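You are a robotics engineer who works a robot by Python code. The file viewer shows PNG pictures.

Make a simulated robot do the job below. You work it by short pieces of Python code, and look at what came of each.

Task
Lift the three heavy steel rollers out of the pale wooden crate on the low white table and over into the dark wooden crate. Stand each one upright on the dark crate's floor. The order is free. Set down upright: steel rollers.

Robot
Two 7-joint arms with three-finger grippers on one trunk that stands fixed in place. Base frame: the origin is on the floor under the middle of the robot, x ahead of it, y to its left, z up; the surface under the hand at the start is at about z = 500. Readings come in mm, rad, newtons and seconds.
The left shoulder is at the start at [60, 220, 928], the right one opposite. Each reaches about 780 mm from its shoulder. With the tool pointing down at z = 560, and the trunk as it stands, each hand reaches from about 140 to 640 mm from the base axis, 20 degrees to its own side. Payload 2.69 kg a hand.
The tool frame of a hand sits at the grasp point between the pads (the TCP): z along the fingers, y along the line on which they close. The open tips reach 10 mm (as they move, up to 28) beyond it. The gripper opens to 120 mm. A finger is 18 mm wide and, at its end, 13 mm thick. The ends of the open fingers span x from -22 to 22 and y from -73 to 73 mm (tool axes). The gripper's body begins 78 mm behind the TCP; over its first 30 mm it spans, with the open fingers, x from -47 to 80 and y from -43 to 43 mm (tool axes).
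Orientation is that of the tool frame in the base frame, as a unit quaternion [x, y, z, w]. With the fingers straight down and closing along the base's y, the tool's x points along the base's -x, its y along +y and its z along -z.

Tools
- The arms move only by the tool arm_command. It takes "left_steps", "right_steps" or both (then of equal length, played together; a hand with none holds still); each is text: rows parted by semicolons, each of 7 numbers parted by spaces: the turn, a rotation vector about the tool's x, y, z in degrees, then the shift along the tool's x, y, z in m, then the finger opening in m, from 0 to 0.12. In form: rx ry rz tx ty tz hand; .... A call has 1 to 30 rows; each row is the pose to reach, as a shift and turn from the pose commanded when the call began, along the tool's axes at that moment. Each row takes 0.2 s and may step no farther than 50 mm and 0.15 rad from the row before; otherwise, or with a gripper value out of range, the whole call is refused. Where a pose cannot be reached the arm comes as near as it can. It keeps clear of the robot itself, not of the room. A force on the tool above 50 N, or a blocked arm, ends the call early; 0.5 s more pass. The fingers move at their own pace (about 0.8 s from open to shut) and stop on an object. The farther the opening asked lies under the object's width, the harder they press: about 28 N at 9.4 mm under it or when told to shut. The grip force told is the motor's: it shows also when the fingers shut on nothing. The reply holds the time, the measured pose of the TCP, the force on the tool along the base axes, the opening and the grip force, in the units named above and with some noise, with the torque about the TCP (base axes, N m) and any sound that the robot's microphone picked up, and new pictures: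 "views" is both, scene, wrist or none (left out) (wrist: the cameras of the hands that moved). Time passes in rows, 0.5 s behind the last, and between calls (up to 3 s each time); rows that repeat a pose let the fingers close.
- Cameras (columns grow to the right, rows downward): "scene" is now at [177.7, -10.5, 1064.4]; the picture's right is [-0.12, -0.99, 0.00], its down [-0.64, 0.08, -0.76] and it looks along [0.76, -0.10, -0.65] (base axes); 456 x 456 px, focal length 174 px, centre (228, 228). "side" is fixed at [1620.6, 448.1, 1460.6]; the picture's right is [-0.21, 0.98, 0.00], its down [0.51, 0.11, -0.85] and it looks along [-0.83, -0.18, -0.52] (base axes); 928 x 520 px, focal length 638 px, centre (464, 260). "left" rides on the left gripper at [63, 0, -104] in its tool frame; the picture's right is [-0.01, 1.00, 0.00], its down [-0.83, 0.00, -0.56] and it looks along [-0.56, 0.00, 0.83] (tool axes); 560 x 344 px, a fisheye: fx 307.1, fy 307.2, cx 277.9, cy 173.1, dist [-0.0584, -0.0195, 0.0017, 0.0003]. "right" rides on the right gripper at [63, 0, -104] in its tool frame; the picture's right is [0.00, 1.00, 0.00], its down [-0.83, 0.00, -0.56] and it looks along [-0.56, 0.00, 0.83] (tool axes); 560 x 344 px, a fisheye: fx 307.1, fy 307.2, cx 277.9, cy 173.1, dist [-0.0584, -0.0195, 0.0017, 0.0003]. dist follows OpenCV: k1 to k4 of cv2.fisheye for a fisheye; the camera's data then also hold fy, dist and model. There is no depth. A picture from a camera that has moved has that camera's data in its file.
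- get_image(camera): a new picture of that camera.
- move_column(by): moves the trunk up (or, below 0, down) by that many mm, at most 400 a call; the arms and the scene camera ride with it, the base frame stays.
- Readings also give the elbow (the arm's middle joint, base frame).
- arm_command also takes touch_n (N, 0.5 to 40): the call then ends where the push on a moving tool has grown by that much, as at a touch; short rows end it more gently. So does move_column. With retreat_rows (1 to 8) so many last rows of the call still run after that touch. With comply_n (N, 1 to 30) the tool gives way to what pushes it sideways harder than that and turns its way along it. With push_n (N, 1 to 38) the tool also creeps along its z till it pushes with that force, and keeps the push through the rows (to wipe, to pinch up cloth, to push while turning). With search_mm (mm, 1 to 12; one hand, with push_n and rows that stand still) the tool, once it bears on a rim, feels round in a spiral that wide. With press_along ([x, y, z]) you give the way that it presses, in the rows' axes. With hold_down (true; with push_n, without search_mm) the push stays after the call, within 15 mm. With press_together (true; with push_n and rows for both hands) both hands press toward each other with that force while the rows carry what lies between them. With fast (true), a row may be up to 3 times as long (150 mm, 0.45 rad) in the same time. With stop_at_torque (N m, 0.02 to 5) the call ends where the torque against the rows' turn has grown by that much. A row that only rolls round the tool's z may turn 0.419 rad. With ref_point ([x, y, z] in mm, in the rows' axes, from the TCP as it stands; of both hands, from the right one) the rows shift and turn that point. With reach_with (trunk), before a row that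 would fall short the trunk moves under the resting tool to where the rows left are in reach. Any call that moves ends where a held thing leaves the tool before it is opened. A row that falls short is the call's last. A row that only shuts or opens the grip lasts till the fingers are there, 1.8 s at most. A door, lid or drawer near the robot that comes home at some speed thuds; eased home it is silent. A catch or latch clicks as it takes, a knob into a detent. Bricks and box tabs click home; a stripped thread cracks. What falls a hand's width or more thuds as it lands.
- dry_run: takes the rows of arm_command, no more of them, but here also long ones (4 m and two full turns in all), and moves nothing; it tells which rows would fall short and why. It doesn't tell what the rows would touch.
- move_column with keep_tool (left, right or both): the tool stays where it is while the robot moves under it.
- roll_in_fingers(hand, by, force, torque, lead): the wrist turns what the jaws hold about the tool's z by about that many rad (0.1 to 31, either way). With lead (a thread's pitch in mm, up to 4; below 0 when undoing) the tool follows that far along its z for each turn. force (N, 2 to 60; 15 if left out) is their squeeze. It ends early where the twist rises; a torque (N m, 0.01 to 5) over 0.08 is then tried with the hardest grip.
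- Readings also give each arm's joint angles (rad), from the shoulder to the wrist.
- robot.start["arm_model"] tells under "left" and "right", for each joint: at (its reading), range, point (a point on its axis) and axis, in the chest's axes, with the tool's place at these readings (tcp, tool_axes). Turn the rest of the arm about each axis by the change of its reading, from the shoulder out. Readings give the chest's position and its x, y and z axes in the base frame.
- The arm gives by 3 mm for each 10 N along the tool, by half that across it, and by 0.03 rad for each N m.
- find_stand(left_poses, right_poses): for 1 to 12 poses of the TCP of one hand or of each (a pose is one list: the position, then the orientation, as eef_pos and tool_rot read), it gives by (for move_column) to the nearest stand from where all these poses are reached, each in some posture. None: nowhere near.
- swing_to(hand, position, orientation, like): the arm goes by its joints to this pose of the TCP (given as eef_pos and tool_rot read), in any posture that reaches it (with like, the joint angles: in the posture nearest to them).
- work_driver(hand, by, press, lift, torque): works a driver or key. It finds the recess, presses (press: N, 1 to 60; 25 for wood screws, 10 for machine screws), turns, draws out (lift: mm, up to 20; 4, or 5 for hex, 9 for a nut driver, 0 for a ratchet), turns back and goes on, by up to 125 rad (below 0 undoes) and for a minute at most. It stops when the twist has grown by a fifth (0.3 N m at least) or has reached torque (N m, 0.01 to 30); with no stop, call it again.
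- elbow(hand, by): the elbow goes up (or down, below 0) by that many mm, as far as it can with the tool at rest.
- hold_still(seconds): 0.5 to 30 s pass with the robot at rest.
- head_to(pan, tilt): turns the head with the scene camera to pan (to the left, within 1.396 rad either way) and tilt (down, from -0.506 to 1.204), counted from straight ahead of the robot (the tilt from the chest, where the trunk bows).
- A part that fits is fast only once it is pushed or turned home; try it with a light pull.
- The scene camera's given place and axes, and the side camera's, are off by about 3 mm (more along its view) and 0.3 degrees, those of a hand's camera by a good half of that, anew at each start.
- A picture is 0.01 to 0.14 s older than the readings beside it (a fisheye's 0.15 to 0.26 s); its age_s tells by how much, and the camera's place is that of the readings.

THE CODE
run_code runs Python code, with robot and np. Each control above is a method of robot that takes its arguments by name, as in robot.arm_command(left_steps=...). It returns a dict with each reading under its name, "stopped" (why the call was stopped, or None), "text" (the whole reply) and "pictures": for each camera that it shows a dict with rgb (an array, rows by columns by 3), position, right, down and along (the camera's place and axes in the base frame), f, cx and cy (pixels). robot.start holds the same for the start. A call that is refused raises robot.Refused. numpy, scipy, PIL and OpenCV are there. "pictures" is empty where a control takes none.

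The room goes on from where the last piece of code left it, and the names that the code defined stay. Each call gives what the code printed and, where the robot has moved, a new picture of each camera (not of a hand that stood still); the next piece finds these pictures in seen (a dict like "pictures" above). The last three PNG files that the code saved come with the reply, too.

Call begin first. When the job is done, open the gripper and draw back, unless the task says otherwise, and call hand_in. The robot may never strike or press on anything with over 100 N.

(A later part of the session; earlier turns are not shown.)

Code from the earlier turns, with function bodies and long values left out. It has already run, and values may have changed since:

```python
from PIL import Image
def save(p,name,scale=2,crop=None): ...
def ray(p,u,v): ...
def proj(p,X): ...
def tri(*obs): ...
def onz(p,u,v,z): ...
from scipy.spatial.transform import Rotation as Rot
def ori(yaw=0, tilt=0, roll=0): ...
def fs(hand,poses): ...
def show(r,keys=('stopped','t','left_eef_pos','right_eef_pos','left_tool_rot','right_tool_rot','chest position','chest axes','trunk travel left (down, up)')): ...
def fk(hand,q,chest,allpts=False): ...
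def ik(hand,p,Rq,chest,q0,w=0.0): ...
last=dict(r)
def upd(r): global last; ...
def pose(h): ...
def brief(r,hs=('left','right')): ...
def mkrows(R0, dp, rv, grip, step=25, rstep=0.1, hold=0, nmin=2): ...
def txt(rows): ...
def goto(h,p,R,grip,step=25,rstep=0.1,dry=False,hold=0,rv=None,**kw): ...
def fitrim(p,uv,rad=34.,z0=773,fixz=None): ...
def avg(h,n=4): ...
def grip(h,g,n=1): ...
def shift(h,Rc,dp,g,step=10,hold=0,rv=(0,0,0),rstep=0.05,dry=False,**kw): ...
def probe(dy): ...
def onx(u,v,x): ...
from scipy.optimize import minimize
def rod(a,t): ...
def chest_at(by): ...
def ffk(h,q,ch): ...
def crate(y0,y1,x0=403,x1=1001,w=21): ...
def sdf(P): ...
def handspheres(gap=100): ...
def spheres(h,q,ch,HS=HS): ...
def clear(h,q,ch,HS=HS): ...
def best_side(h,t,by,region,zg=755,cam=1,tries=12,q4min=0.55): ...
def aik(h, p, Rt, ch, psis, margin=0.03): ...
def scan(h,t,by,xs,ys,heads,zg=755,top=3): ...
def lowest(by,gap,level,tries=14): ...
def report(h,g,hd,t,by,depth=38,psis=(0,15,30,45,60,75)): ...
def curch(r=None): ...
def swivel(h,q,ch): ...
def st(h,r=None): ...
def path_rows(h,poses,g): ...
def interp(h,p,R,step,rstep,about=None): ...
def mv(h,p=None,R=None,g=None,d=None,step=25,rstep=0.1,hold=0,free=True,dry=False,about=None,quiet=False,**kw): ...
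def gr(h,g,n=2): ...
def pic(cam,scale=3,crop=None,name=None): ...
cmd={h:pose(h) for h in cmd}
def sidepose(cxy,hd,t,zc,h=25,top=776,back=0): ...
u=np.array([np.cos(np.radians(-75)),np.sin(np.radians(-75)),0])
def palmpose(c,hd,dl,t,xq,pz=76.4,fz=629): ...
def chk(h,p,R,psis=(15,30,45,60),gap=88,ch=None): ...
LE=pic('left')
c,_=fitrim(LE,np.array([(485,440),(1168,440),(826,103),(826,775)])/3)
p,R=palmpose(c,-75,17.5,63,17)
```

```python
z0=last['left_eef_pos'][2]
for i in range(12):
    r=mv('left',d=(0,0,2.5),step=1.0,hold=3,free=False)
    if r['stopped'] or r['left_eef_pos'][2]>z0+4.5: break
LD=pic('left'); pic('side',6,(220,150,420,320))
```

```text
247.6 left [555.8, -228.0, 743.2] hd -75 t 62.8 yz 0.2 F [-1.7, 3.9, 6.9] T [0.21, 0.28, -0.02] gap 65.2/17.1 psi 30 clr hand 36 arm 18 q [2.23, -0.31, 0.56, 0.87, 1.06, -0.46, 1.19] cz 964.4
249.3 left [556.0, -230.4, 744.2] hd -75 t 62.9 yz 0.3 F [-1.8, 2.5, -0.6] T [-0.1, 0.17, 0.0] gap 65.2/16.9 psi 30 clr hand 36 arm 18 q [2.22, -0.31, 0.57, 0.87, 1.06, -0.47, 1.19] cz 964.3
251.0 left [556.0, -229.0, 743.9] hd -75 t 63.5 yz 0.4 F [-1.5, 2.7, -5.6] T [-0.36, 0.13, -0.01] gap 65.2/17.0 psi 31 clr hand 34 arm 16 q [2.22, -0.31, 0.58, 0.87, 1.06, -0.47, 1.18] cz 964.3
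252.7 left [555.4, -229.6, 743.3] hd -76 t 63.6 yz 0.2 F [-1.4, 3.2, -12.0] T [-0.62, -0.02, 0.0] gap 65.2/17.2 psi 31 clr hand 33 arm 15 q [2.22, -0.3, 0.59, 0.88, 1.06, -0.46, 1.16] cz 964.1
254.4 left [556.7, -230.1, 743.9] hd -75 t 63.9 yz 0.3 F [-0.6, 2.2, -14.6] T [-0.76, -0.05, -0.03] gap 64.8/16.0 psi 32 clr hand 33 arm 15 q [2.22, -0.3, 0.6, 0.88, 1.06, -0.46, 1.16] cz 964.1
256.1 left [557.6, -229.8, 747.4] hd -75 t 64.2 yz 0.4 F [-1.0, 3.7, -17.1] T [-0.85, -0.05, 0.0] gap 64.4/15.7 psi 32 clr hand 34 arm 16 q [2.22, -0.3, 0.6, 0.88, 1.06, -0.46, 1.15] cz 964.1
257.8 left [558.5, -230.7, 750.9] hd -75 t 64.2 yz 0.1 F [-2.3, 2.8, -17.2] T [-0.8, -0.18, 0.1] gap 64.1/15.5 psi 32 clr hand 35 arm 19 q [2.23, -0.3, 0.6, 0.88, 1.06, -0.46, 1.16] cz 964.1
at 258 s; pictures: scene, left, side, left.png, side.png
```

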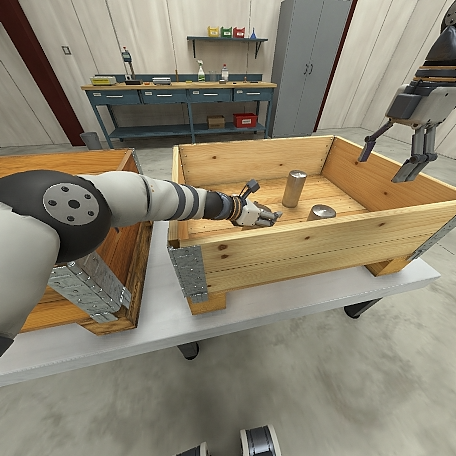

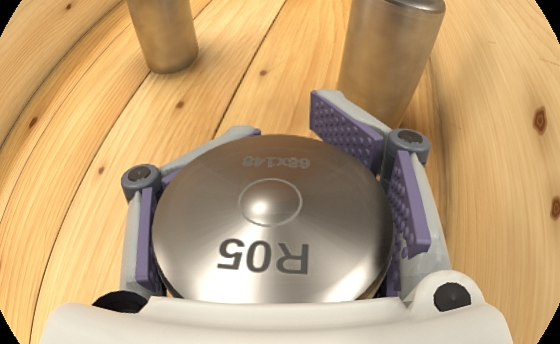

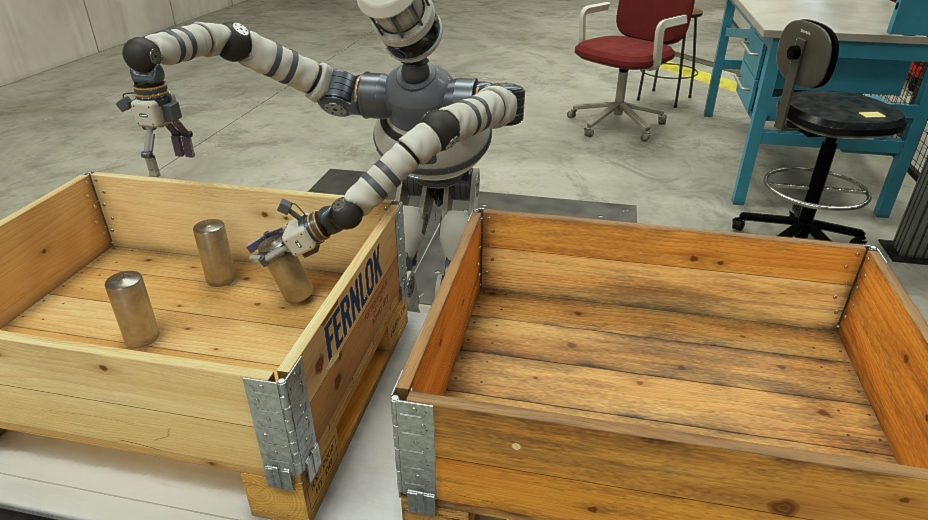

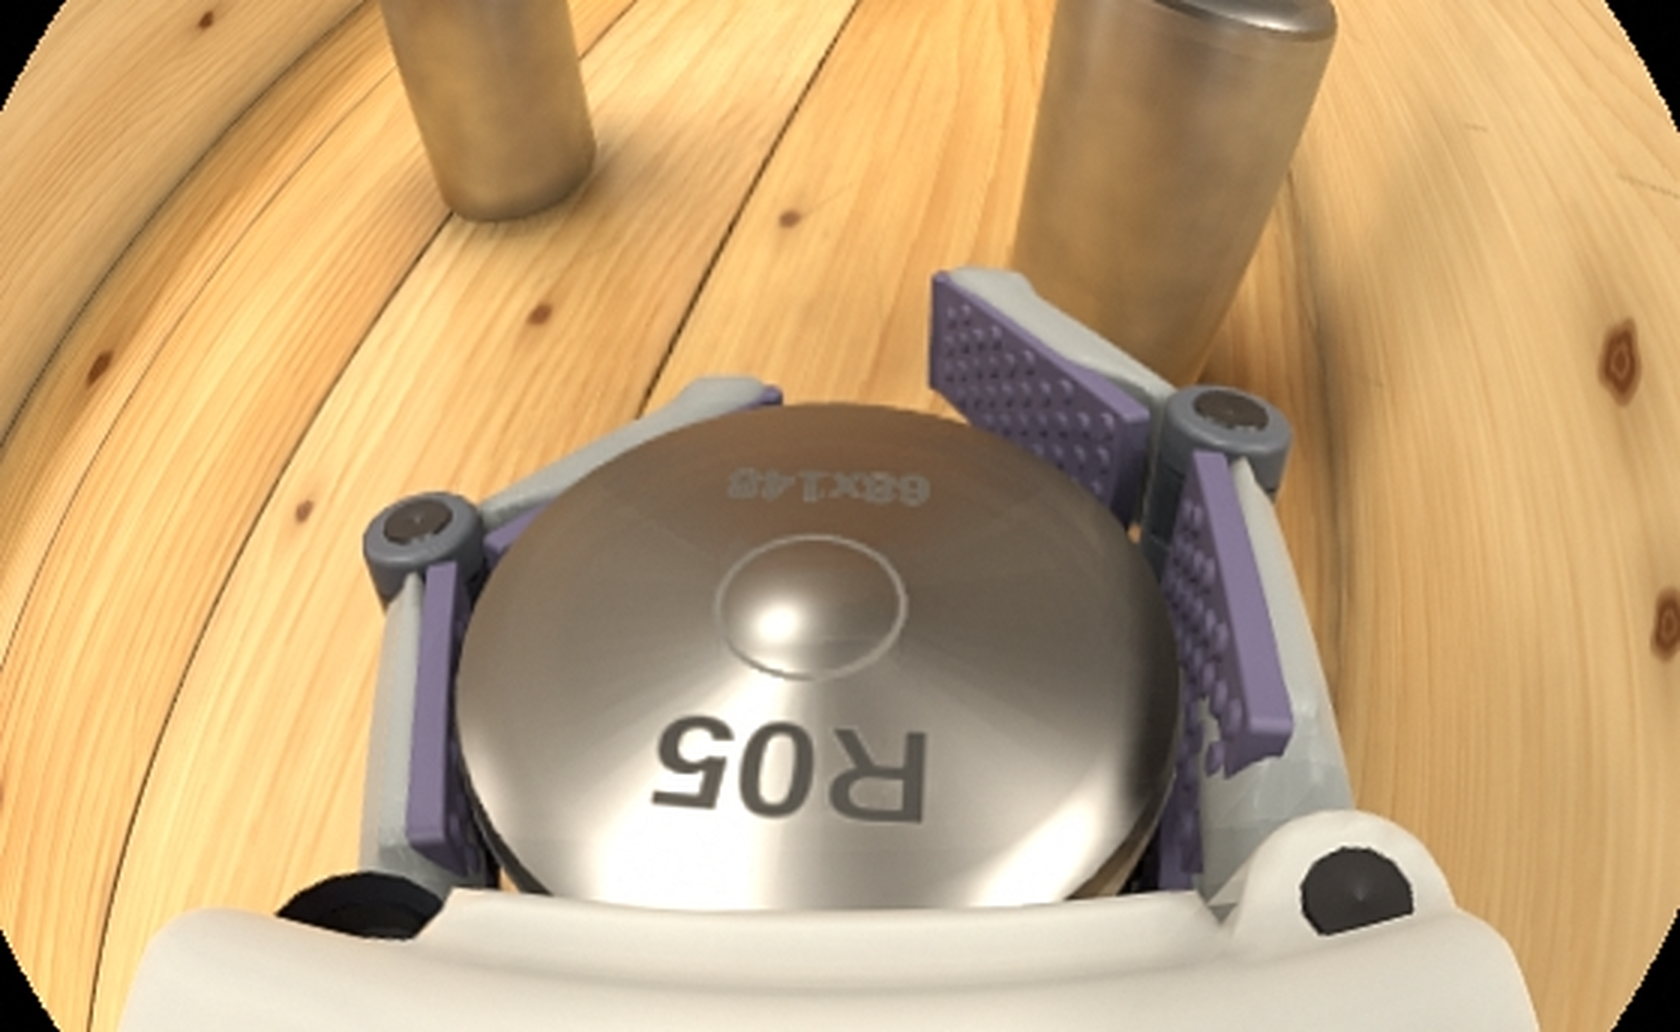

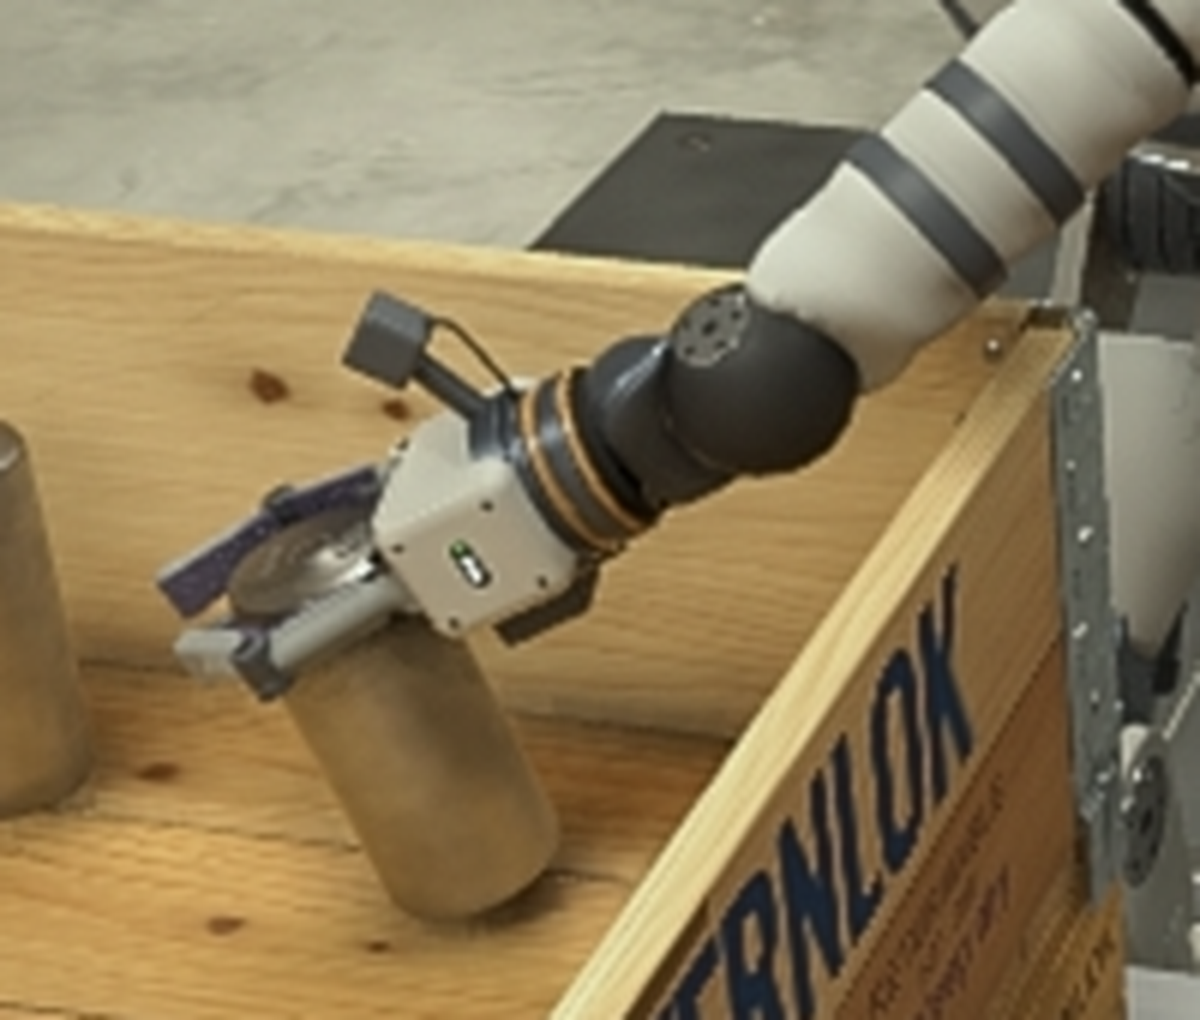

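```python
mv('left',d=(0,0,-8),step=2,hold=1,free=False)
p,R=palmpose(c,-75,13,61,9); r=mv('left',p,R,step=2,rstep=0.02,hold=2,free=False)
gr('left',0.078,3)
for dl,t,xq in ((10,57,9),(6,53,9),(3,50,9),(0,47,9)):
    p,R=palmpose(c,-75,dl,t,xq); r=mv('left',p,R,step=2,rstep=0.02,hold=1,free=False)
gr('left',0.09)
mv('left',d=-5*u+[0,0,25],step=4)
mv('left',d=[0,0,120],step=15)
```

```text
259.3 left [556.5, -229.5, 750.1] hd -75 t 63.4 yz 0.1 F [-0.9, 0.6, 4.2] T [-0.29, 0.13, 0.0] gap 64.1/15.4 psi 31 clr hand 34 arm 19 q [2.24, -0.3, 0.58, 0.88, 1.06, -0.47, 1.18] cz 962.5
261.6 left [552.3, -219.3, 747.4] hd -75 t 61.5 yz 0.2 F [-3.7, 0.8, 15.0] T [-0.08, 0.32, 0.03] gap 65.0/17.7 psi 29 clr hand 30 arm 21 q [2.27, -0.29, 0.57, 0.94, 1.06, -0.45, 1.19] cz 964.6
263.7 left [553.6, -218.6, 749.2] hd -75 t 62.1 yz 0.6 F [-1.2, 3.9, 0.2] T [-0.25, -0.1, 0.03] gap 78.9/0.0 psi 31 clr hand 28 arm 19 q [2.27, -0.27, 0.59, 0.96, 1.06, -0.44, 1.17] cz 963.4
265.9 left [551.2, -205.0, 740.4] hd -75 t 57.0 yz -0.3 F [-1.8, 9.5, 9.5] T [0.17, -0.02, -0.05] gap 78.9/0.0 psi 24 clr hand 28 arm 24 q [2.33, -0.3, 0.5, 0.98, 1.03, -0.45, 1.27] cz 964.3
268.2 left [548.7, -191.7, 732.2] hd -74 t 53.4 yz -0.5 F [-1.4, 10.6, 6.2] T [-0.12, 0.03, -0.03] gap 78.9/0.1 psi 23 clr hand 27 arm 24 q [2.35, -0.29, 0.5, 1.03, 0.94, -0.43, 1.35] cz 964.0
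270.3 left [545.5, -184.0, 727.3] hd -75 t 49.7 yz -0.1 F [2.4, -0.4, 5.7] T [0.31, 0.17, -0.16] gap 78.9/0.1 psi 21 clr hand 31 arm 29 q [2.36, -0.3, 0.47, 1.02, 0.82, -0.45, 1.48] cz 967.1
272.4 left [541.4, -174.1, 716.3] hd -75 t 47.1 yz -0.5 F [-0.2, 0.2, 1.0] T [0.01, 0.02, -0.02] gap 78.9/0.0 psi 19 clr hand 26 arm 25 q [2.38, -0.31, 0.45, 1.06, 0.82, -0.44, 1.49] cz 967.0
273.4 left [541.3, -174.1, 716.5] hd -75 t 46.9 yz -0.2 F [-0.1, 0.9, -0.1] T [0.0, -0.02, 0.02] gap 89.4/0.0 psi 19 clr hand 27 arm 26 q [2.38, -0.31, 0.44, 1.06, 0.82, -0.44, 1.5] cz 967.1
275.7 left [539.2, -169.0, 742.0] hd -75 t 47.0 yz -0.1 F [-0.5, 0.4, 0.3] T [0.02, -0.02, 0.0] gap 89.4/0.1 psi 17 clr hand 40 arm 42 q [2.46, -0.3, 0.45, 1.12, 0.82, -0.46, 1.52] cz 967.1
278.0 left [538.7, -170.4, 862.0] hd -75 t 47.0 yz -0.1 F [-0.2, -0.9, -1.0] T [0.02, 0.02, -0.03] gap 89.4/0.0 psi 16 clr hand 55 arm 152 q [2.71, -0.25, 0.54, 1.13, 0.57, -0.61, 1.88] cz 965.0
at 278 s; pictures: scene, left, side
```

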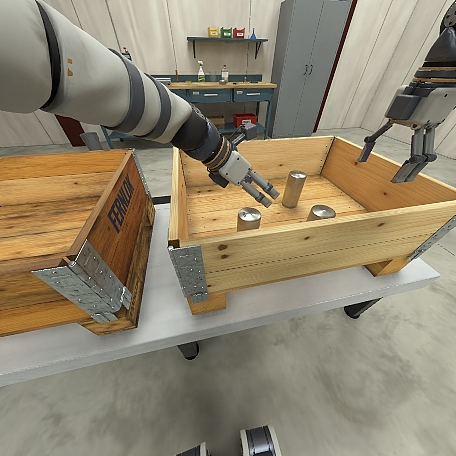

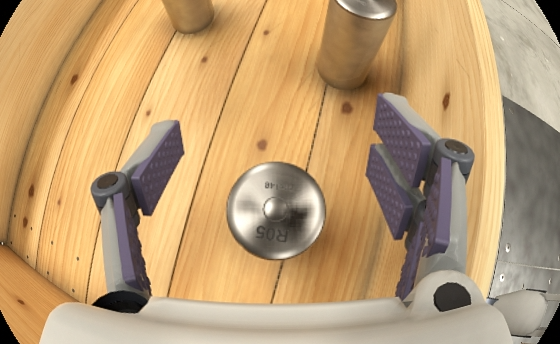

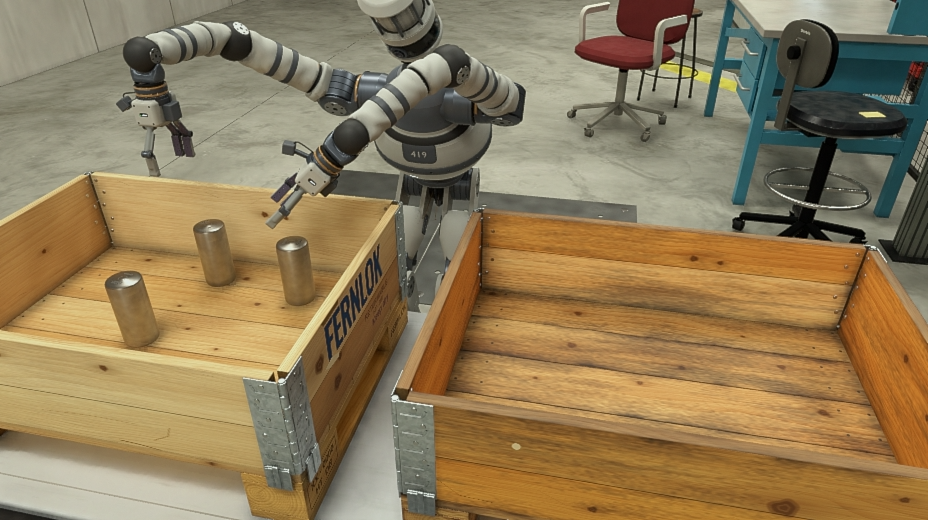

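```python
def handspheres(gap=100):
    S_=[]
    for z in (-90,-105,-120,-135):
        for y in (-31,0,31):
            for x in (-20,20): S_.append((x,y,z,12))
        for y in (-8,8): S_.append((-35,y,z,12))
    S_+= [(71,0,-116,20),(50,0,-135,10)]
    for z in (-160,-180,-200,-220): S_.append((0,0,z,35))
    g=gap/2
    for y,z in ((g+7,17),(g+7,0),(g+9,-15),(g+14,-26),((g+14+29)/2,-56)):
        S_+= [(0,-y,z,10),(13,y,z,10),(-13,y,z,10)]
    return np.array(S_,float)
LW=96.  # TCP above the roller's bottom face
def tpose(W,hd,phi,fz=629,dz=0,L=None):
    # wrist xy given; lower edge of the roller on the floor (+dz)
    L=LW if L is None else L
    R=ori(hd,phi,-90); f=np.radians(phi)
    wz=fz+dz+33*np.sin(f)+(L+220.3)*np.cos(f)
    return np.array([W[0],W[1],wz])+220.3*R.as_matrix()[:,2],R
def chk(h,p,R,psis=(15,30,45,60),gap=68,ch=None):
    ch=ch or curch();o=[];HSg=handspheres(gap);n=len(HSg)
    for psi,q in aik(h,np.array(p,float),R.as_matrix(),ch,np.radians(psis),margin=0.03):
        if q[5]<0:
            c_=clear(h,q,ch,HSg); o.append((round(np.degrees(psi)),round(c_[:n].min()),round(c_[n:].min()),q.round(2).tolist()))
    return o
for by in (-30,0,25):
    res=[]
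    for x in range(480,540,10):
        for y in range(-90,-20,10):
            for hd in (-10,):
                p,R=tpose((x,y),hd,59)
                for o in chk('left',p,R,(15,22,30,38,45),ch=chest_at(by)): res.append((min(o[1],o[2]),x,y,hd,o))
    res.sort(key=lambda a:-a[0]); print('pale',by); [print('  ',a) for a in res[:4]]
for by in (-30,0,25):
    res=[]
    for x in range(520,600,10):
        for y in range(290,400,20):
            p,R=tpose((x,y),50,68)
            for o in chk('left',p,R,(0,15),ch=chest_at(by)): res.append((min(o[1],o[2]),x,y,o))
    res.sort(key=lambda a:-a[0]); print('dark',by); [print('  ',a) for a in res[:3]]
for phi,W in ((0,(515,-70)),(15,(505,-62)),(30,(500,-58)),(45,(500,-58)),(59,(500,-58))):
    p,R=tpose(W,-10,phi); print(phi,p.round(0),chk('left',p,R,(30,45),ch=chest_at(0)))
```

```text
pale -30
   (6, 500, -50, -10, (22, 23, 6, [2.47, -0.36, 0.51, 1.01, -2.03, -0.52, -2.81]))
   (6, 510, -50, -10, (22, 23, 6, [2.43, -0.36, 0.5, 0.93, -1.96, -0.49, -2.89]))
   (4, 490, -40, -10, (22, 23, 4, [2.52, -0.32, 0.53, 1.12, -2.13, -0.54, -2.7]))
   (4, 500, -60, -10, (30, 23, 4, [2.42, -0.33, 0.62, 0.96, -2.06, -0.58, -2.91]))
pale 0
   (5, 500, -60, -10, (30, 23, 5, [2.27, -0.36, 0.58, 0.87, -2.09, -0.56, -2.88]))
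   (5, 500, -50, -10, (30, 23, 5, [2.29, -0.33, 0.58, 0.92, -2.14, -0.56, -2.84]))
   (5, 500, -40, -10, (22, 23, 5, [2.35, -0.35, 0.47, 0.97, -2.13, -0.5, -2.72]))
   (4, 490, -40, -10, (22, 23, 4, [2.38, -0.35, 0.48, 1.05, -2.19, -0.53, -2.65]))
pale 25
   (5, 500, -50, -10, (30, 23, 5, [2.15, -0.35, 0.54, 0.81, -2.15, -0.52, -2.85]))
   (5, 510, -50, -10, (30, 23, 5, [2.11, -0.37, 0.53, 0.7, -2.06, -0.49, -2.96]))
   (4, 490, -40, -10, (22, 23, 4, [2.24, -0.37, 0.44, 0.95, -2.21, -0.51, -2.64]))
   (3, 490, -40, -10, (30, 23, 3, [2.21, -0.31, 0.56, 0.95, -2.26, -0.56, -2.72]))
dark -30
   (11, 540, 310, (0, 11, 12, [2.48, 0.18, -0.06, 1.17, -2.03, -0.72, -2.26]))
   (11, 540, 330, (0, 11, 11, [2.47, 0.22, -0.07, 1.14, -2.06, -0.68, -2.27]))
   (11, 550, 290, (15, 11, 12, [2.44, 0.27, 0.18, 1.12, -2.11, -0.86, -2.41]))
dark 0
   (11, 540, 290, (15, 11, 11, [2.32, 0.27, 0.2, 1.1, -2.16, -0.87, -2.34]))
   (11, 540, 310, (0, 11, 13, [2.33, 0.18, -0.04, 1.08, -2.04, -0.72, -2.25]))
   (11, 540, 330, (0, 11, 11, [2.31, 0.22, -0.05, 1.04, -2.06, -0.69, -2.26]))
dark 25
   (11, 540, 310, (0, 11, 11, [2.18, 0.18, -0.02, 0.96, -2.02, -0.71, -2.28]))
   (11, 550, 310, (0, 11, 11, [2.14, 0.18, -0.01, 0.86, -1.95, -0.69, -2.36]))
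   (10, 550, 290, (15, 11, 10, [2.14, 0.25, 0.23, 0.9, -2.12, -0.83, -2.42]))
0 [515. -70. 725.] [(30, 31, 103, [2.48, -0.35, 0.7, 0.78, -0.55, -1.25, 2.18]), (45, 31, 100, [2.41, -0.28, 0.92, 0.78, -0.82, -1.32, 2.26])]
15 [561. -72. 730.] [(30, 48, 101, [2.54, -0.3, 0.71, 0.93, -0.76, -0.98, 2.3]), (45, 48, 99, [2.45, -0.22, 0.93, 0.93, -1.04, -1.08, 2.39])]
30 [608. -77. 729.] [(30, 48, 80, [2.51, -0.29, 0.7, 0.99, -1.06, -0.75, 2.53]), (45, 48, 79, [2.43, -0.21, 0.91, 0.99, -1.34, -0.87, 2.59])]
45 [653. -85. 720.] [(30, 39, 46, [2.42, -0.31, 0.65, 0.97, -1.54, -0.59, 2.92]), (45, 39, 43, [2.34, -0.23, 0.86, 0.97, -1.75, -0.71, 2.9])]
59 [686. -91. 707.] [(30, 23, 5, [2.28, -0.35, 0.58, 0.88, -2.11, -0.56, -2.87])]
at 278 s; pictures: none, as the robot has not moved
```

```python
mv('left',(540,0,1020),ori(-50,50,180),step=25)
mv('left',(600,260,1040),ori(-10,50,180),step=25)
mv('right',d=(0,0,50))
r=upd(robot.move_column(by=938-last['chest position'][2])); cmd={h:pose(h) for h in cmd}; st('left');st('right')
pt=np.array([560,330,1000.]);Rt_=ori(-10,30,-90)
sol=[(round(np.degrees(ps)),q.round(2).tolist()) for ps,q in aik('left',pt,Rt_.as_matrix(),curch(),np.radians([45,60,75])) if q[5]>0];print(sol)
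r=upd(robot.swing_to(hand='left',position=pt.tolist(),orientation=Rt_.as_quat().tolist(),like=sol[0][1])); cmd['left']=(pt,Rt_); st('left')
```

```text
280.6 left [542.5, -11.3, 1009.1] hd -52 t 49.6 yz -0.1 F [-0.9, -0.2, -0.2] T [0.0, -0.01, 0.0] gap 89.4/0.0 psi 49 clr hand 161 arm 291 q [2.96, 0.38, 0.93, 1.54, -0.65, -0.59, 3.01] cz 963.2
  >> left hand out of reach, approached as far as the arm can: row 11 (row 11: joint 1, 7 at its end (1 is at the shoulder); short by 7.0 mm and 0.017 rad)
281.2 left [547.1, -3.7, 1009.4] hd -51 t 49.7 yz -0.2 F [0.1, 0.5, 0.8] T [0.02, 0.03, 0.05] gap 89.4/0.1 psi 49 clr hand 160 arm 290 q [2.96, 0.39, 0.92, 1.53, -0.64, -0.6, 3.0] cz 963.2
  >> left hand out of reach, approached as far as the arm can: row 2 (row 2: joint 1, 7 at its end (1 is at the shoulder); short by 16.0 mm and 0.052 rad)
282.4 right [480.6, -450.6, 973.9] hd -153 t 0.4 yz 0.3 F [0.4, 0.6, -0.1] T [0.0, -0.04, 0.01] gap 99.4/0.1 psi 52 clr hand 118 arm 285 q [2.94, 0.65, 0.49, 0.78, -0.81, -1.77, -1.75] cz 963.2
283.4 left [551.2, -2.9, 970.9] hd -53 t 48.7 yz 1.4 F [0.2, 0.6, -0.5] T [-0.01, 0.0, 0.03] gap 89.4/0.1 psi 51 clr hand 120 arm 255 q [2.96, 0.4, 0.95, 1.53, -0.67, -0.61, 3.01] cz 938.5
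283.4 right [482.6, -449.7, 951.7] hd -135 t 0.3 yz 0.2 F [0.2, -0.4, -0.8] T [-0.01, 0.02, 0.0] gap 99.4/0.1 psi 62 clr hand 95 arm 263 q [2.96, 0.71, 0.65, 0.81, -0.95, -1.81, -1.69] cz 938.5
[]
Traceback (most recent call last):
  File "code43", line 8, in <module>
    r=upd(robot.swing_to(hand='left',position=pt.tolist(),orientation=Rt_.as_quat().tolist(),like=sol[0][1])); cmd['left']=(pt,Rt_); st('left')
                                                                                                  ~~~^^^
IndexError: list index out of range
at 283 s; pictures: scene, right, left, side
```

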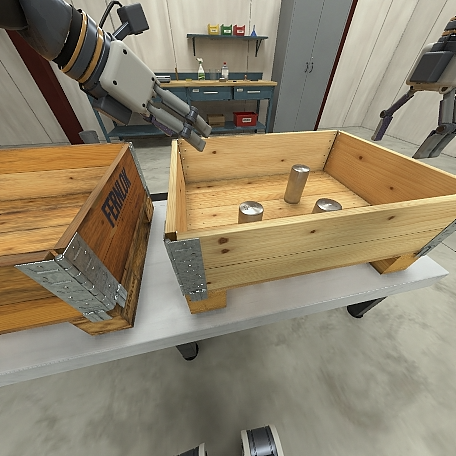

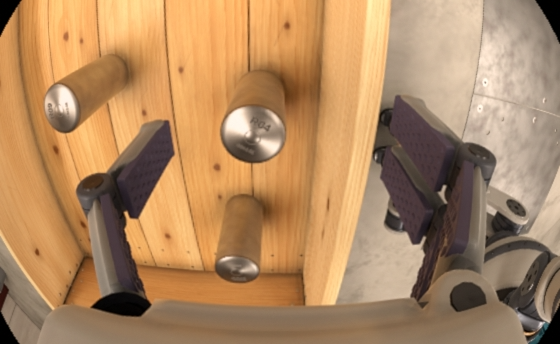

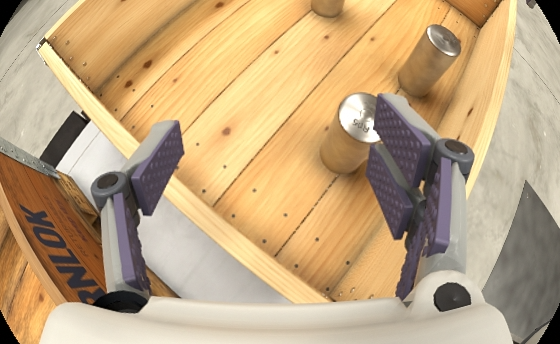

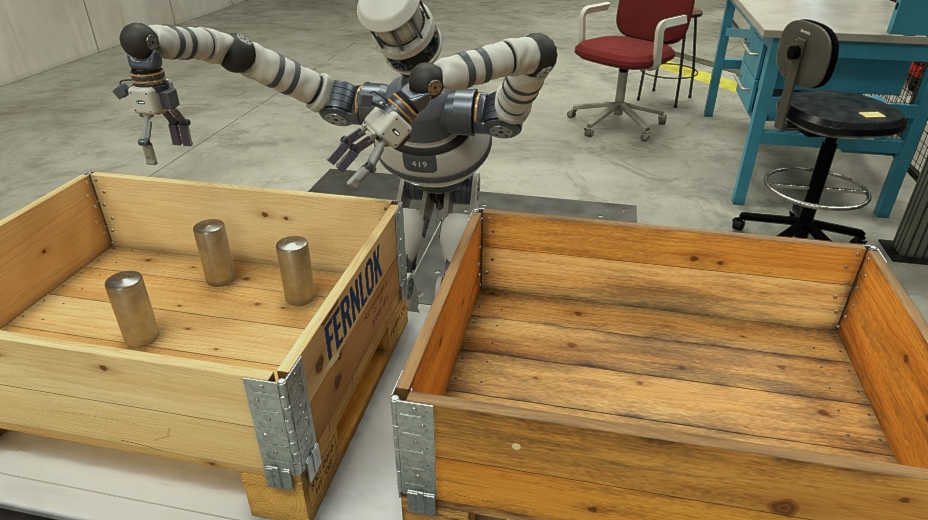

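```python
pt=np.array([680,260,1000.]);Rt_=ori(10,70,-90)
sol=[(round(np.degrees(ps)),q.round(2).tolist()) for ps,q in aik('left',pt,Rt_.as_matrix(),curch(),np.radians([45,60,75])) if q[5]>0];print(sol)
r=upd(robot.swing_to(hand='left',position=pt.tolist(),orientation=Rt_.as_quat().tolist(),like=sol[0][1])); cmd['left']=(pt,Rt_); st('left')
```

```text
[(60, [2.87, 0.63, 0.9, 1.54, 0.98, 0.85, -0.16]), (75, [2.68, 0.71, 1.22, 1.54, 0.88, 1.0, -0.31])]
286.8 left [680.3, 259.3, 999.6] hd 10 t 70.0 yz -70.0 F [0.3, 0.3, -0.2] T [0.01, 0.02, 0.01] gap 89.4/0.1 psi 63 clr hand 108 arm 209 q [2.83, 0.65, 0.97, 1.55, 0.95, 0.89, -0.2] cz 938.2
at 287 s; pictures: scene, left, side
```

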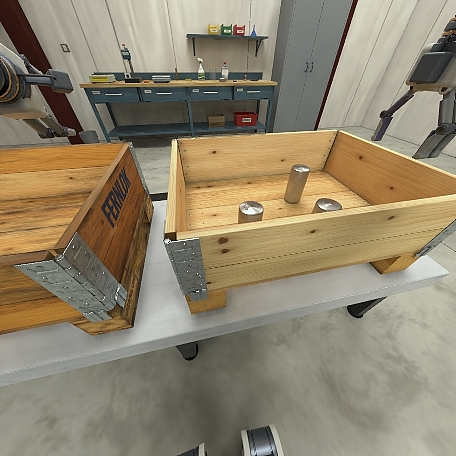

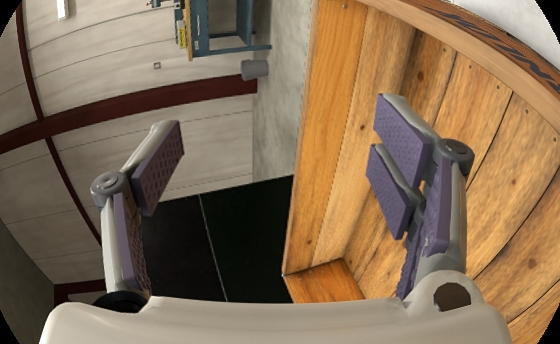

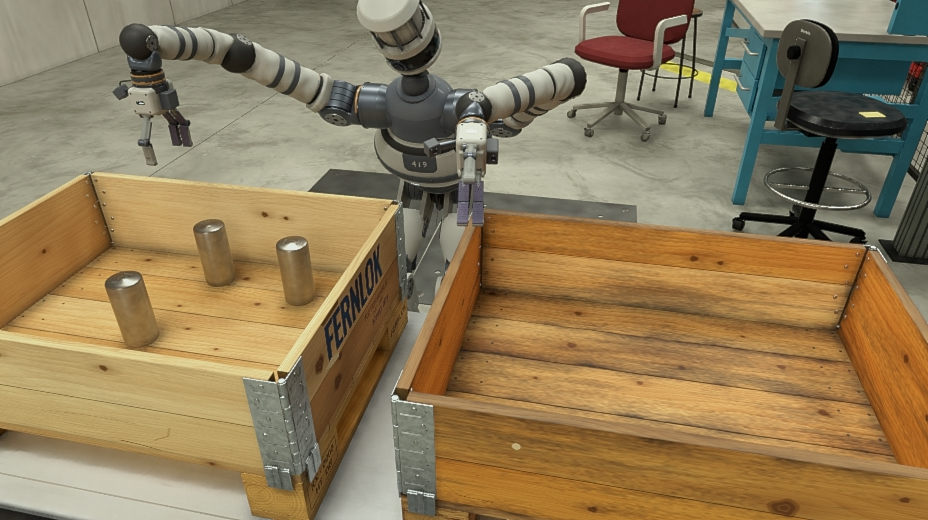

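```python
from scipy.ndimage import map_coordinates, gaussian_filter
from PIL import ImageDraw
def findtop(p,c0,z=773,rng_=10,name='fit.png'):
    g=p['rgb'].astype(float); sat=gaussian_filter((g[...,0]-g[...,2])/(g[...,0]+5),0.7)
    an=np.linspace(0,2*np.pi,48,endpoint=False)
    def ring(c,r): return np.array([proj(p,(c[0]+r*np.cos(a),c[1]+r*np.sin(a),z)) for a in an])
    def sc(c):
        a=ring(c,30.5);b=ring(c,36)
        return -(map_coordinates(sat,b[:,::-1].T,order=1,mode='nearest')-map_coordinates(sat,a[:,::-1].T,order=1,mode='nearest')).clip(-0.1,0.25).mean()
    cands=[(sc((c0[0]+dx,c0[1]+dy)),c0[0]+dx,c0[1]+dy) for dx in np.arange(-rng_,rng_+1,2.) for dy in np.arange(-rng_,rng_+1,2.)]
    b=min(cands); o=minimize(sc,b[1:],method='Nelder-Mead',options=dict(xatol=0.1,fatol=1e-4,initial_simplex=np.array([b[1:],(b[1]+1,b[2]),(b[1],b[2]+1)])))
    im=Image.fromarray(p['rgb']).resize((p['rgb'].shape[1]*2,p['rgb'].shape[0]*2),Image.LANCZOS);d=ImageDraw.Draw(im)
    for u_,v_ in ring(o.x,34)*2+0.5: d.ellipse((u_-1.5,v_-1.5,u_+1.5,v_+1.5),fill=(0,255,0))
    im.save(name); print('top',o.x.round(1),round(-o.fun,3)); return o.x
mv('right',(520,-200,930),ori(0,0,-90),0.09)
mv('right',(536,-159,810),step=20,hold=2)
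c=findtop(robot.get_image(camera='right')['pictures']['right'],(536,-159))
```

```text
289.9 right [517.1, -199.6, 927.5] hd 135 t 0.2 yz 0.2 F [-0.8, 0.1, 0.2] T [0.03, 0.02, -0.05] gap 89.7/0.0 psi 52 clr hand 82 arm 251 q [2.87, 0.38, 0.88, 1.09, -0.8, -1.64, -1.09] cz 939.1
292.1 right [536.4, -158.4, 808.7] hd 135 t 0.2 yz 0.2 F [-1.2, -0.1, 0.0] T [0.01, -0.01, -0.02] gap 89.7/0.0 psi 49 clr hand 44 arm 180 q [2.69, 0.33, 0.84, 1.23, -0.86, -1.35, -0.96] cz 939.1
top [ 538.9 -158.7] 0.239
at 292 s; pictures: scene, right, side, fit.png
```

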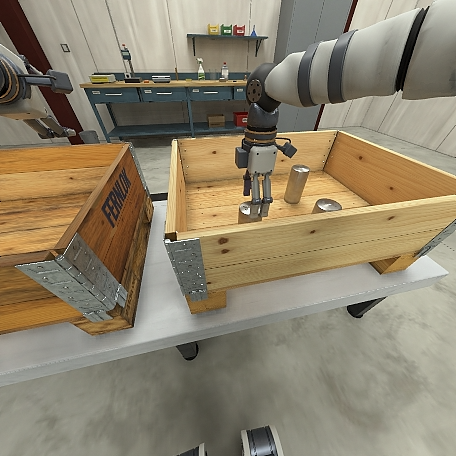

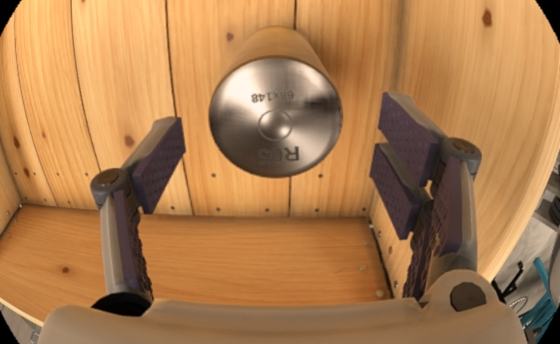

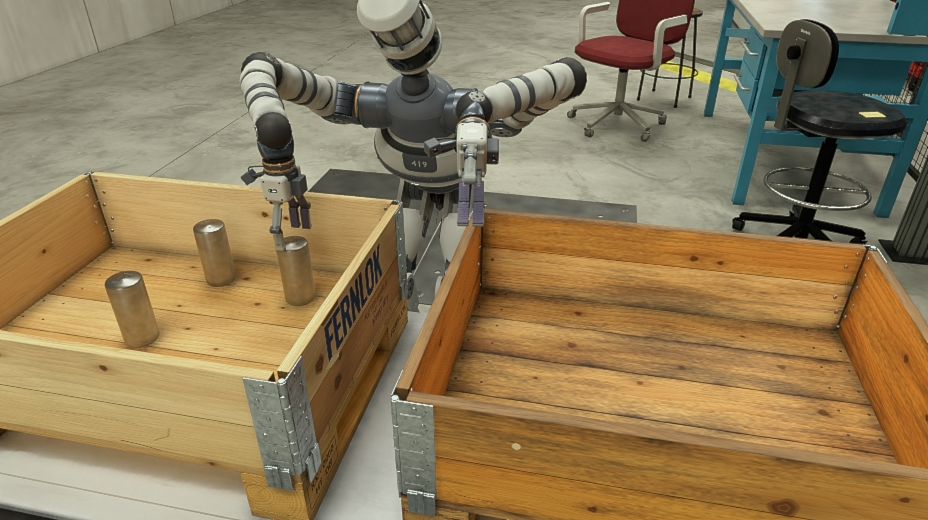

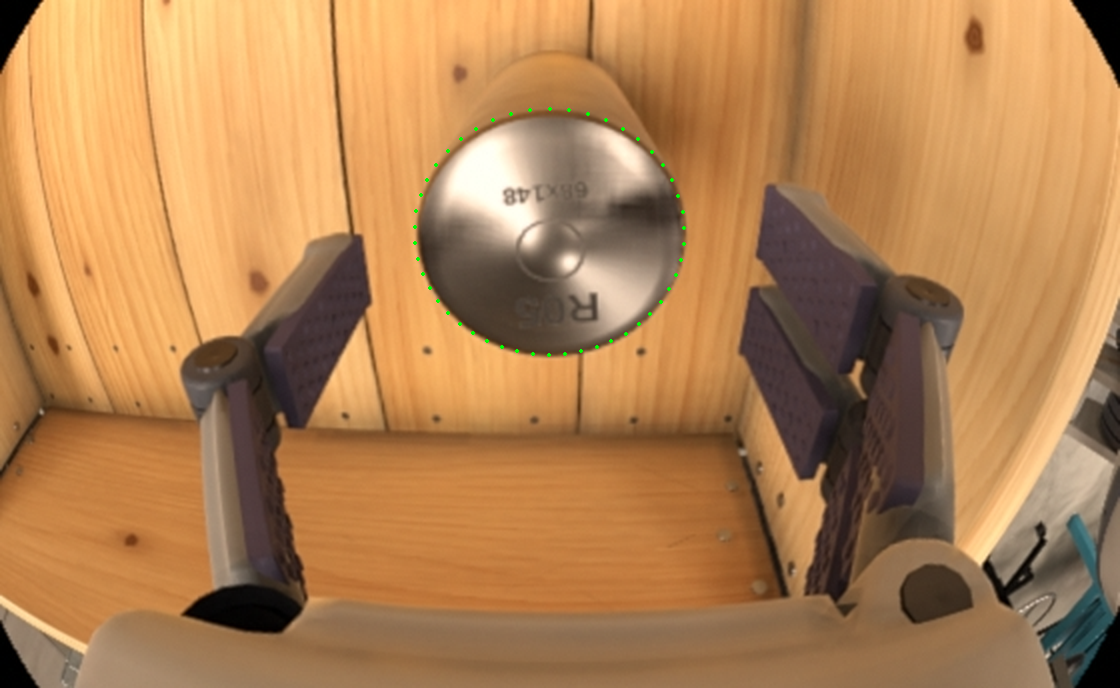

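```python
def slide(h,goal,lift=19,seg=18,step=3.0,R=None):
    # roller pinched; goal = TCP xy
    r=mv(h,d=(0,0,7.5),step=2,hold=1,free=False)
    p0,R0=cmd[h]; goal=np.array(goal,float); dd=goal-np.array(r[h+'_eef_pos'][:2]); L_=np.linalg.norm(dd); e=dd/L_
    n=int(np.ceil((L_+3)/seg)); rv=np.zeros(3) if R is None else (R0.inv()*R).as_rotvec()
    for i in range(n):
        dz=np.clip((lift+r[h+'_contact_force'][2])/4.,-2,2)
        r=mv(h,d=np.r_[e*(L_+3)/n,dz],R=cmd[h][1]*Rot.from_rotvec(rv/n),step=step,rstep=0.03,hold=1,free=False)
        if r['stopped'] or np.linalg.norm(r[h+'_contact_force'][:2])>15: print('ABORT'); return False
    mv(h,d=np.r_[-2.5*e,r[h+'_contact_force'][2]/2.8],step=2,hold=1,free=False); return True
mv('right',(c[0],c[1],730),step=10,touch_n=6,g=0.088)
gr('right',0.0)
if slide('right',(515,-70)):
    gr('right',0.088)
    mv('right',d=(0,0,80),step=12,hold=1)
    c=findtop(robot.get_image(camera='right')['pictures']['right'],(515,-70))
```

```text
295.9 right [537.2, -159.9, 729.7] hd 154 t 0.4 yz 0.3 F [1.2, 0.9, -0.6] T [-0.05, -0.06, 0.01] gap 88.1/0.1 psi 48 clr hand 45 arm 118 q [2.57, 0.33, 0.8, 1.28, -0.93, -1.18, -0.93] cz 938.4
297.3 right [538.8, -159.3, 730.5] hd 162 t 0.3 yz 0.2 F [-0.7, 0.7, 2.5] T [-0.02, -0.19, -0.02] gap 67.3/27.6 psi 48 clr hand 56 arm 119 q [2.57, 0.33, 0.8, 1.28, -0.93, -1.18, -0.93] cz 938.6
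298.8 right [538.8, -159.3, 730.6] hd 162 t 0.3 yz 0.2 F [-2.0, -2.3, -15.9] T [-0.02, -0.14, 0.05] gap 67.3/28.0 psi 48 clr hand 56 arm 119 q [2.57, 0.33, 0.8, 1.28, -0.92, -1.18, -0.93] cz 938.0
300.7 right [535.5, -146.6, 730.1] hd -121 t 0.5 yz 0.2 F [1.5, -7.9, -18.1] T [-0.26, -0.01, 0.03] gap 67.3/27.4 psi 47 clr hand 55 arm 120 q [2.57, 0.3, 0.8, 1.28, -0.92, -1.18, -0.9] cz 938.0
302.7 right [531.8, -131.1, 732.1] hd -121 t 0.5 yz 0.2 F [3.0, -8.0, -17.8] T [-0.2, 0.05, 0.04] gap 67.3/27.7 psi 47 clr hand 50 arm 120 q [2.58, 0.27, 0.8, 1.3, -0.91, -1.18, -0.87] cz 938.0
304.6 right [528.5, -116.0, 731.5] hd -121 t 0.5 yz 0.2 F [0.6, -7.7, -16.6] T [-0.17, 0.02, 0.05] gap 67.3/28.3 psi 46 clr hand 46 arm 119 q [2.58, 0.23, 0.81, 1.3, -0.9, -1.17, -0.84] cz 938.0
306.4 right [522.6, -100.2, 732.6] hd -121 t 0.5 yz 0.2 F [1.7, -6.5, -19.5] T [-0.16, -0.03, 0.01] gap 67.3/28.1 psi 45 clr hand 42 arm 119 q [2.58, 0.2, 0.82, 1.3, -0.89, -1.17, -0.81] cz 938.0
308.3 right [520.0, -87.6, 732.8] hd -121 t 0.5 yz 0.2 F [3.3, -8.6, -14.8] T [-0.22, 0.05, 0.06] gap 67.3/27.9 psi 45 clr hand 39 arm 118 q [2.58, 0.17, 0.82, 1.3, -0.88, -1.17, -0.78] cz 938.0
310.2 right [515.4, -69.6, 732.7] hd -121 t 0.5 yz 0.2 F [2.8, -8.5, -16.9] T [-0.18, 0.07, 0.0] gap 67.3/27.8 psi 44 clr hand 34 arm 116 q [2.59, 0.13, 0.83, 1.3, -0.87, -1.16, -0.75] cz 938.0
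311.7 right [515.5, -69.7, 732.7] hd -146 t 0.6 yz 0.5 F [-0.8, -6.3, -2.9] T [-0.11, 0.21, 0.03] gap 67.3/28.1 psi 44 clr hand 35 arm 118 q [2.58, 0.13, 0.83, 1.29, -0.86, -1.16, -0.76] cz 939.4
313.1 right [515.6, -69.5, 732.8] hd -146 t 0.6 yz 0.5 F [1.1, -1.0, -0.3] T [-0.02, 0.02, -0.04] gap 87.7/0.2 psi 44 clr hand 25 arm 118 q [2.58, 0.13, 0.83, 1.29, -0.86, -1.16, -0.76] cz 939.4
315.4 right [514.3, -68.3, 813.8] hd 72 t 0.3 yz -0.1 F [-0.2, 0.4, 0.1] T [-0.01, 0.02, -0.01] gap 87.7/0.1 psi 44 clr hand 26 arm 185 q [2.72, 0.14, 0.88, 1.23, -0.78, -1.32, -0.81] cz 939.4
top [517.  -70.2] 0.235
at 315 s; pictures: scene, right, side, fit.png
```

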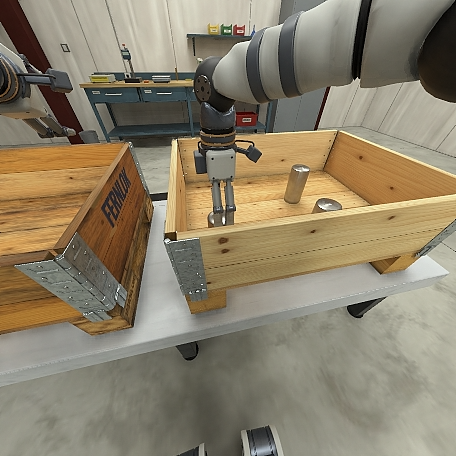

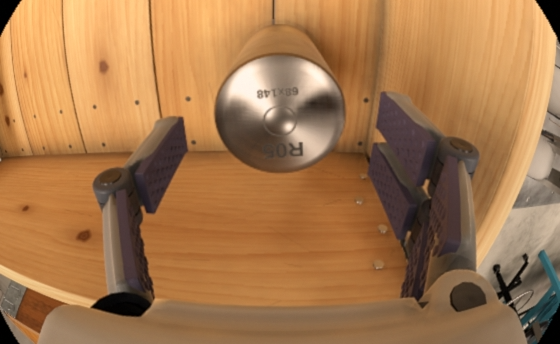

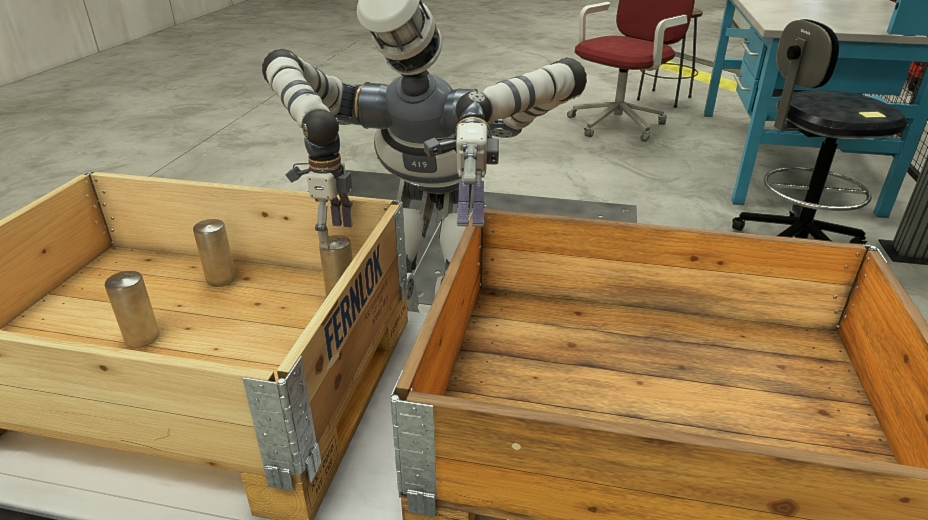

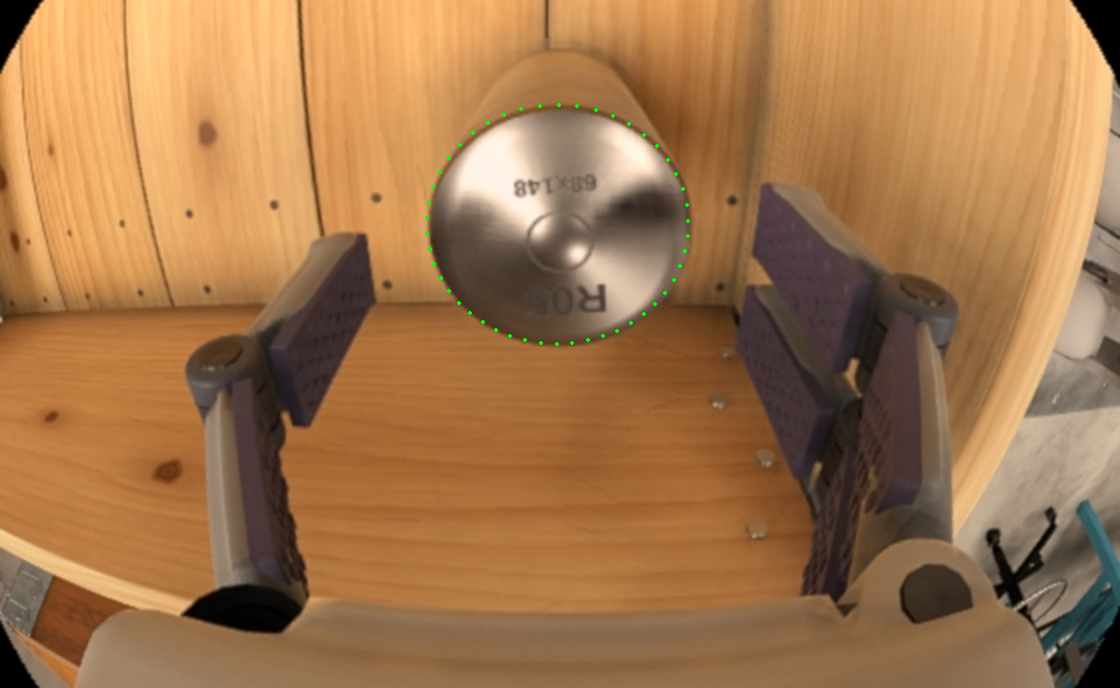

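```python
mv('right',(515,-130,900),step=20)
mv('right',(413,-250,885),g=0.0,step=20,hold=3)
mv('right',d=(0,0,-45),step=2,touch_n=2.5); zr=last['right_eef_pos'][2]
mv('right',d=(0,0,35),step=10)
mv('right',(520,-220,890),step=20)
mv('right',(530,-220,685),step=20)
mv('right',d=(0,0,-42),step=2,touch_n=2.5); zf=last['right_eef_pos'][2]
mv('right',(525,-220,880),step=20)
print('rim',zr-28,'floor',zf-28)
mv('right',(560,-390,920),ori(70,20,0),g=0.12,step=20)
```

```text
317.5 right [513.7, -129.1, 898.5] hd 63 t 0.4 yz -0.2 F [-0.7, 1.1, -1.2] T [0.0, -0.03, 0.01] gap 87.7/0.2 psi 48 clr hand 58 arm 244 q [2.84, 0.26, 0.9, 1.15, -0.76, -1.54, -0.94] cz 938.1
320.1 right [413.2, -249.9, 885.0] hd 0 t 0.2 yz -0.2 F [0.2, 0.5, -0.7] T [0.02, 0.03, 0.0] gap 0.0/22.7 psi 80 clr hand 30 arm 226 q [2.83, 0.9, 1.23, 1.79, -1.1, -1.71, -0.73] cz 939.0
323.9 right [412.7, -249.3, 858.4] hd 0 t 0.2 yz -0.2 F [-0.1, 0.7, 0.6] T [0.01, 0.05, 0.01] gap 0.0/22.6 psi 79 clr hand 4 arm 206 q [2.8, 0.92, 1.19, 1.84, -1.13, -1.65, -0.71] cz 939.0 STOP stopped in row 16 (right hand): the force on the tool changed by as much as was asked; the commanded pose now lies on the row's line, as far along as the tool got
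  >> stopped in row 16 (right hand): the force on the tool changed by as much as was asked; the commanded pose now lies on the row's line, as far along as the tool got
325.4 right [412.6, -250.4, 893.9] hd 0 t 0.2 yz -0.2 F [0.0, 0.9, -0.2] T [0.04, 0.02, 0.02] gap 0.0/23.0 psi 82 clr hand 38 arm 229 q [2.81, 0.9, 1.28, 1.76, -1.1, -1.75, -0.73] cz 936.4
327.5 right [520.4, -221.0, 889.7] hd -0 t 0.0 yz 0.0 F [0.1, -0.6, 0.0] T [-0.04, -0.03, 0.03] gap 0.0/23.1 psi 75 clr hand 88 arm 202 q [2.65, 0.55, 1.26, 1.2, -1.14, -1.73, -0.96] cz 936.1
330.5 right [529.2, -219.2, 684.9] hd 0 t 0.2 yz -0.2 F [-1.0, -0.4, 0.7] T [-0.01, -0.03, 0.0] gap 0.0/22.8 psi 70 clr hand 28 arm 65 q [2.3, 0.61, 1.15, 1.37, -1.35, -1.31, -0.88] cz 941.7
334.3 right [530.2, -219.8, 658.5] hd 0 t 0.2 yz -0.2 F [-0.5, -0.1, 0.2] T [-0.04, 0.05, 0.02] gap 0.0/22.7 psi 69 clr hand 2 arm 45 q [2.25, 0.6, 1.12, 1.35, -1.36, -1.25, -0.88] cz 941.7 STOP stopped in row 16 (right hand): the force on the tool changed by as much as was asked; the commanded pose now lies on the row's line, as far along as the tool got
  >> stopped in row 16 (right hand): the force on the tool changed by as much as was asked; the commanded pose now lies on the row's line, as far along as the tool got
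337.5 right [525.3, -220.8, 881.4] hd 0 t 0.2 yz -0.2 F [-0.4, 0.3, -0.7] T [-0.01, 0.02, -0.01] gap 0.0/23.1 psi 74 clr hand 90 arm 201 q [2.63, 0.55, 1.24, 1.2, -1.14, -1.7, -0.97] cz 941.4
rim 830.4 floor 630.5
340.1 right [558.8, -385.1, 917.1] hd 71 t 19.7 yz 0.2 F [-0.9, -0.3, 0.4] T [-0.03, 0.0, -0.02] gap 119.3/0.0 psi 82 clr hand 87 arm 180 q [2.53, 0.54, 1.22, 0.24, -1.0, -1.88, -1.44] cz 941.4
  >> right hand out of reach, approached as far as the arm can: row 11 (row 11: the arm is stretched; short by 6.0 mm and 0.017 rad)
at 340 s; pictures: scene, right, side
```

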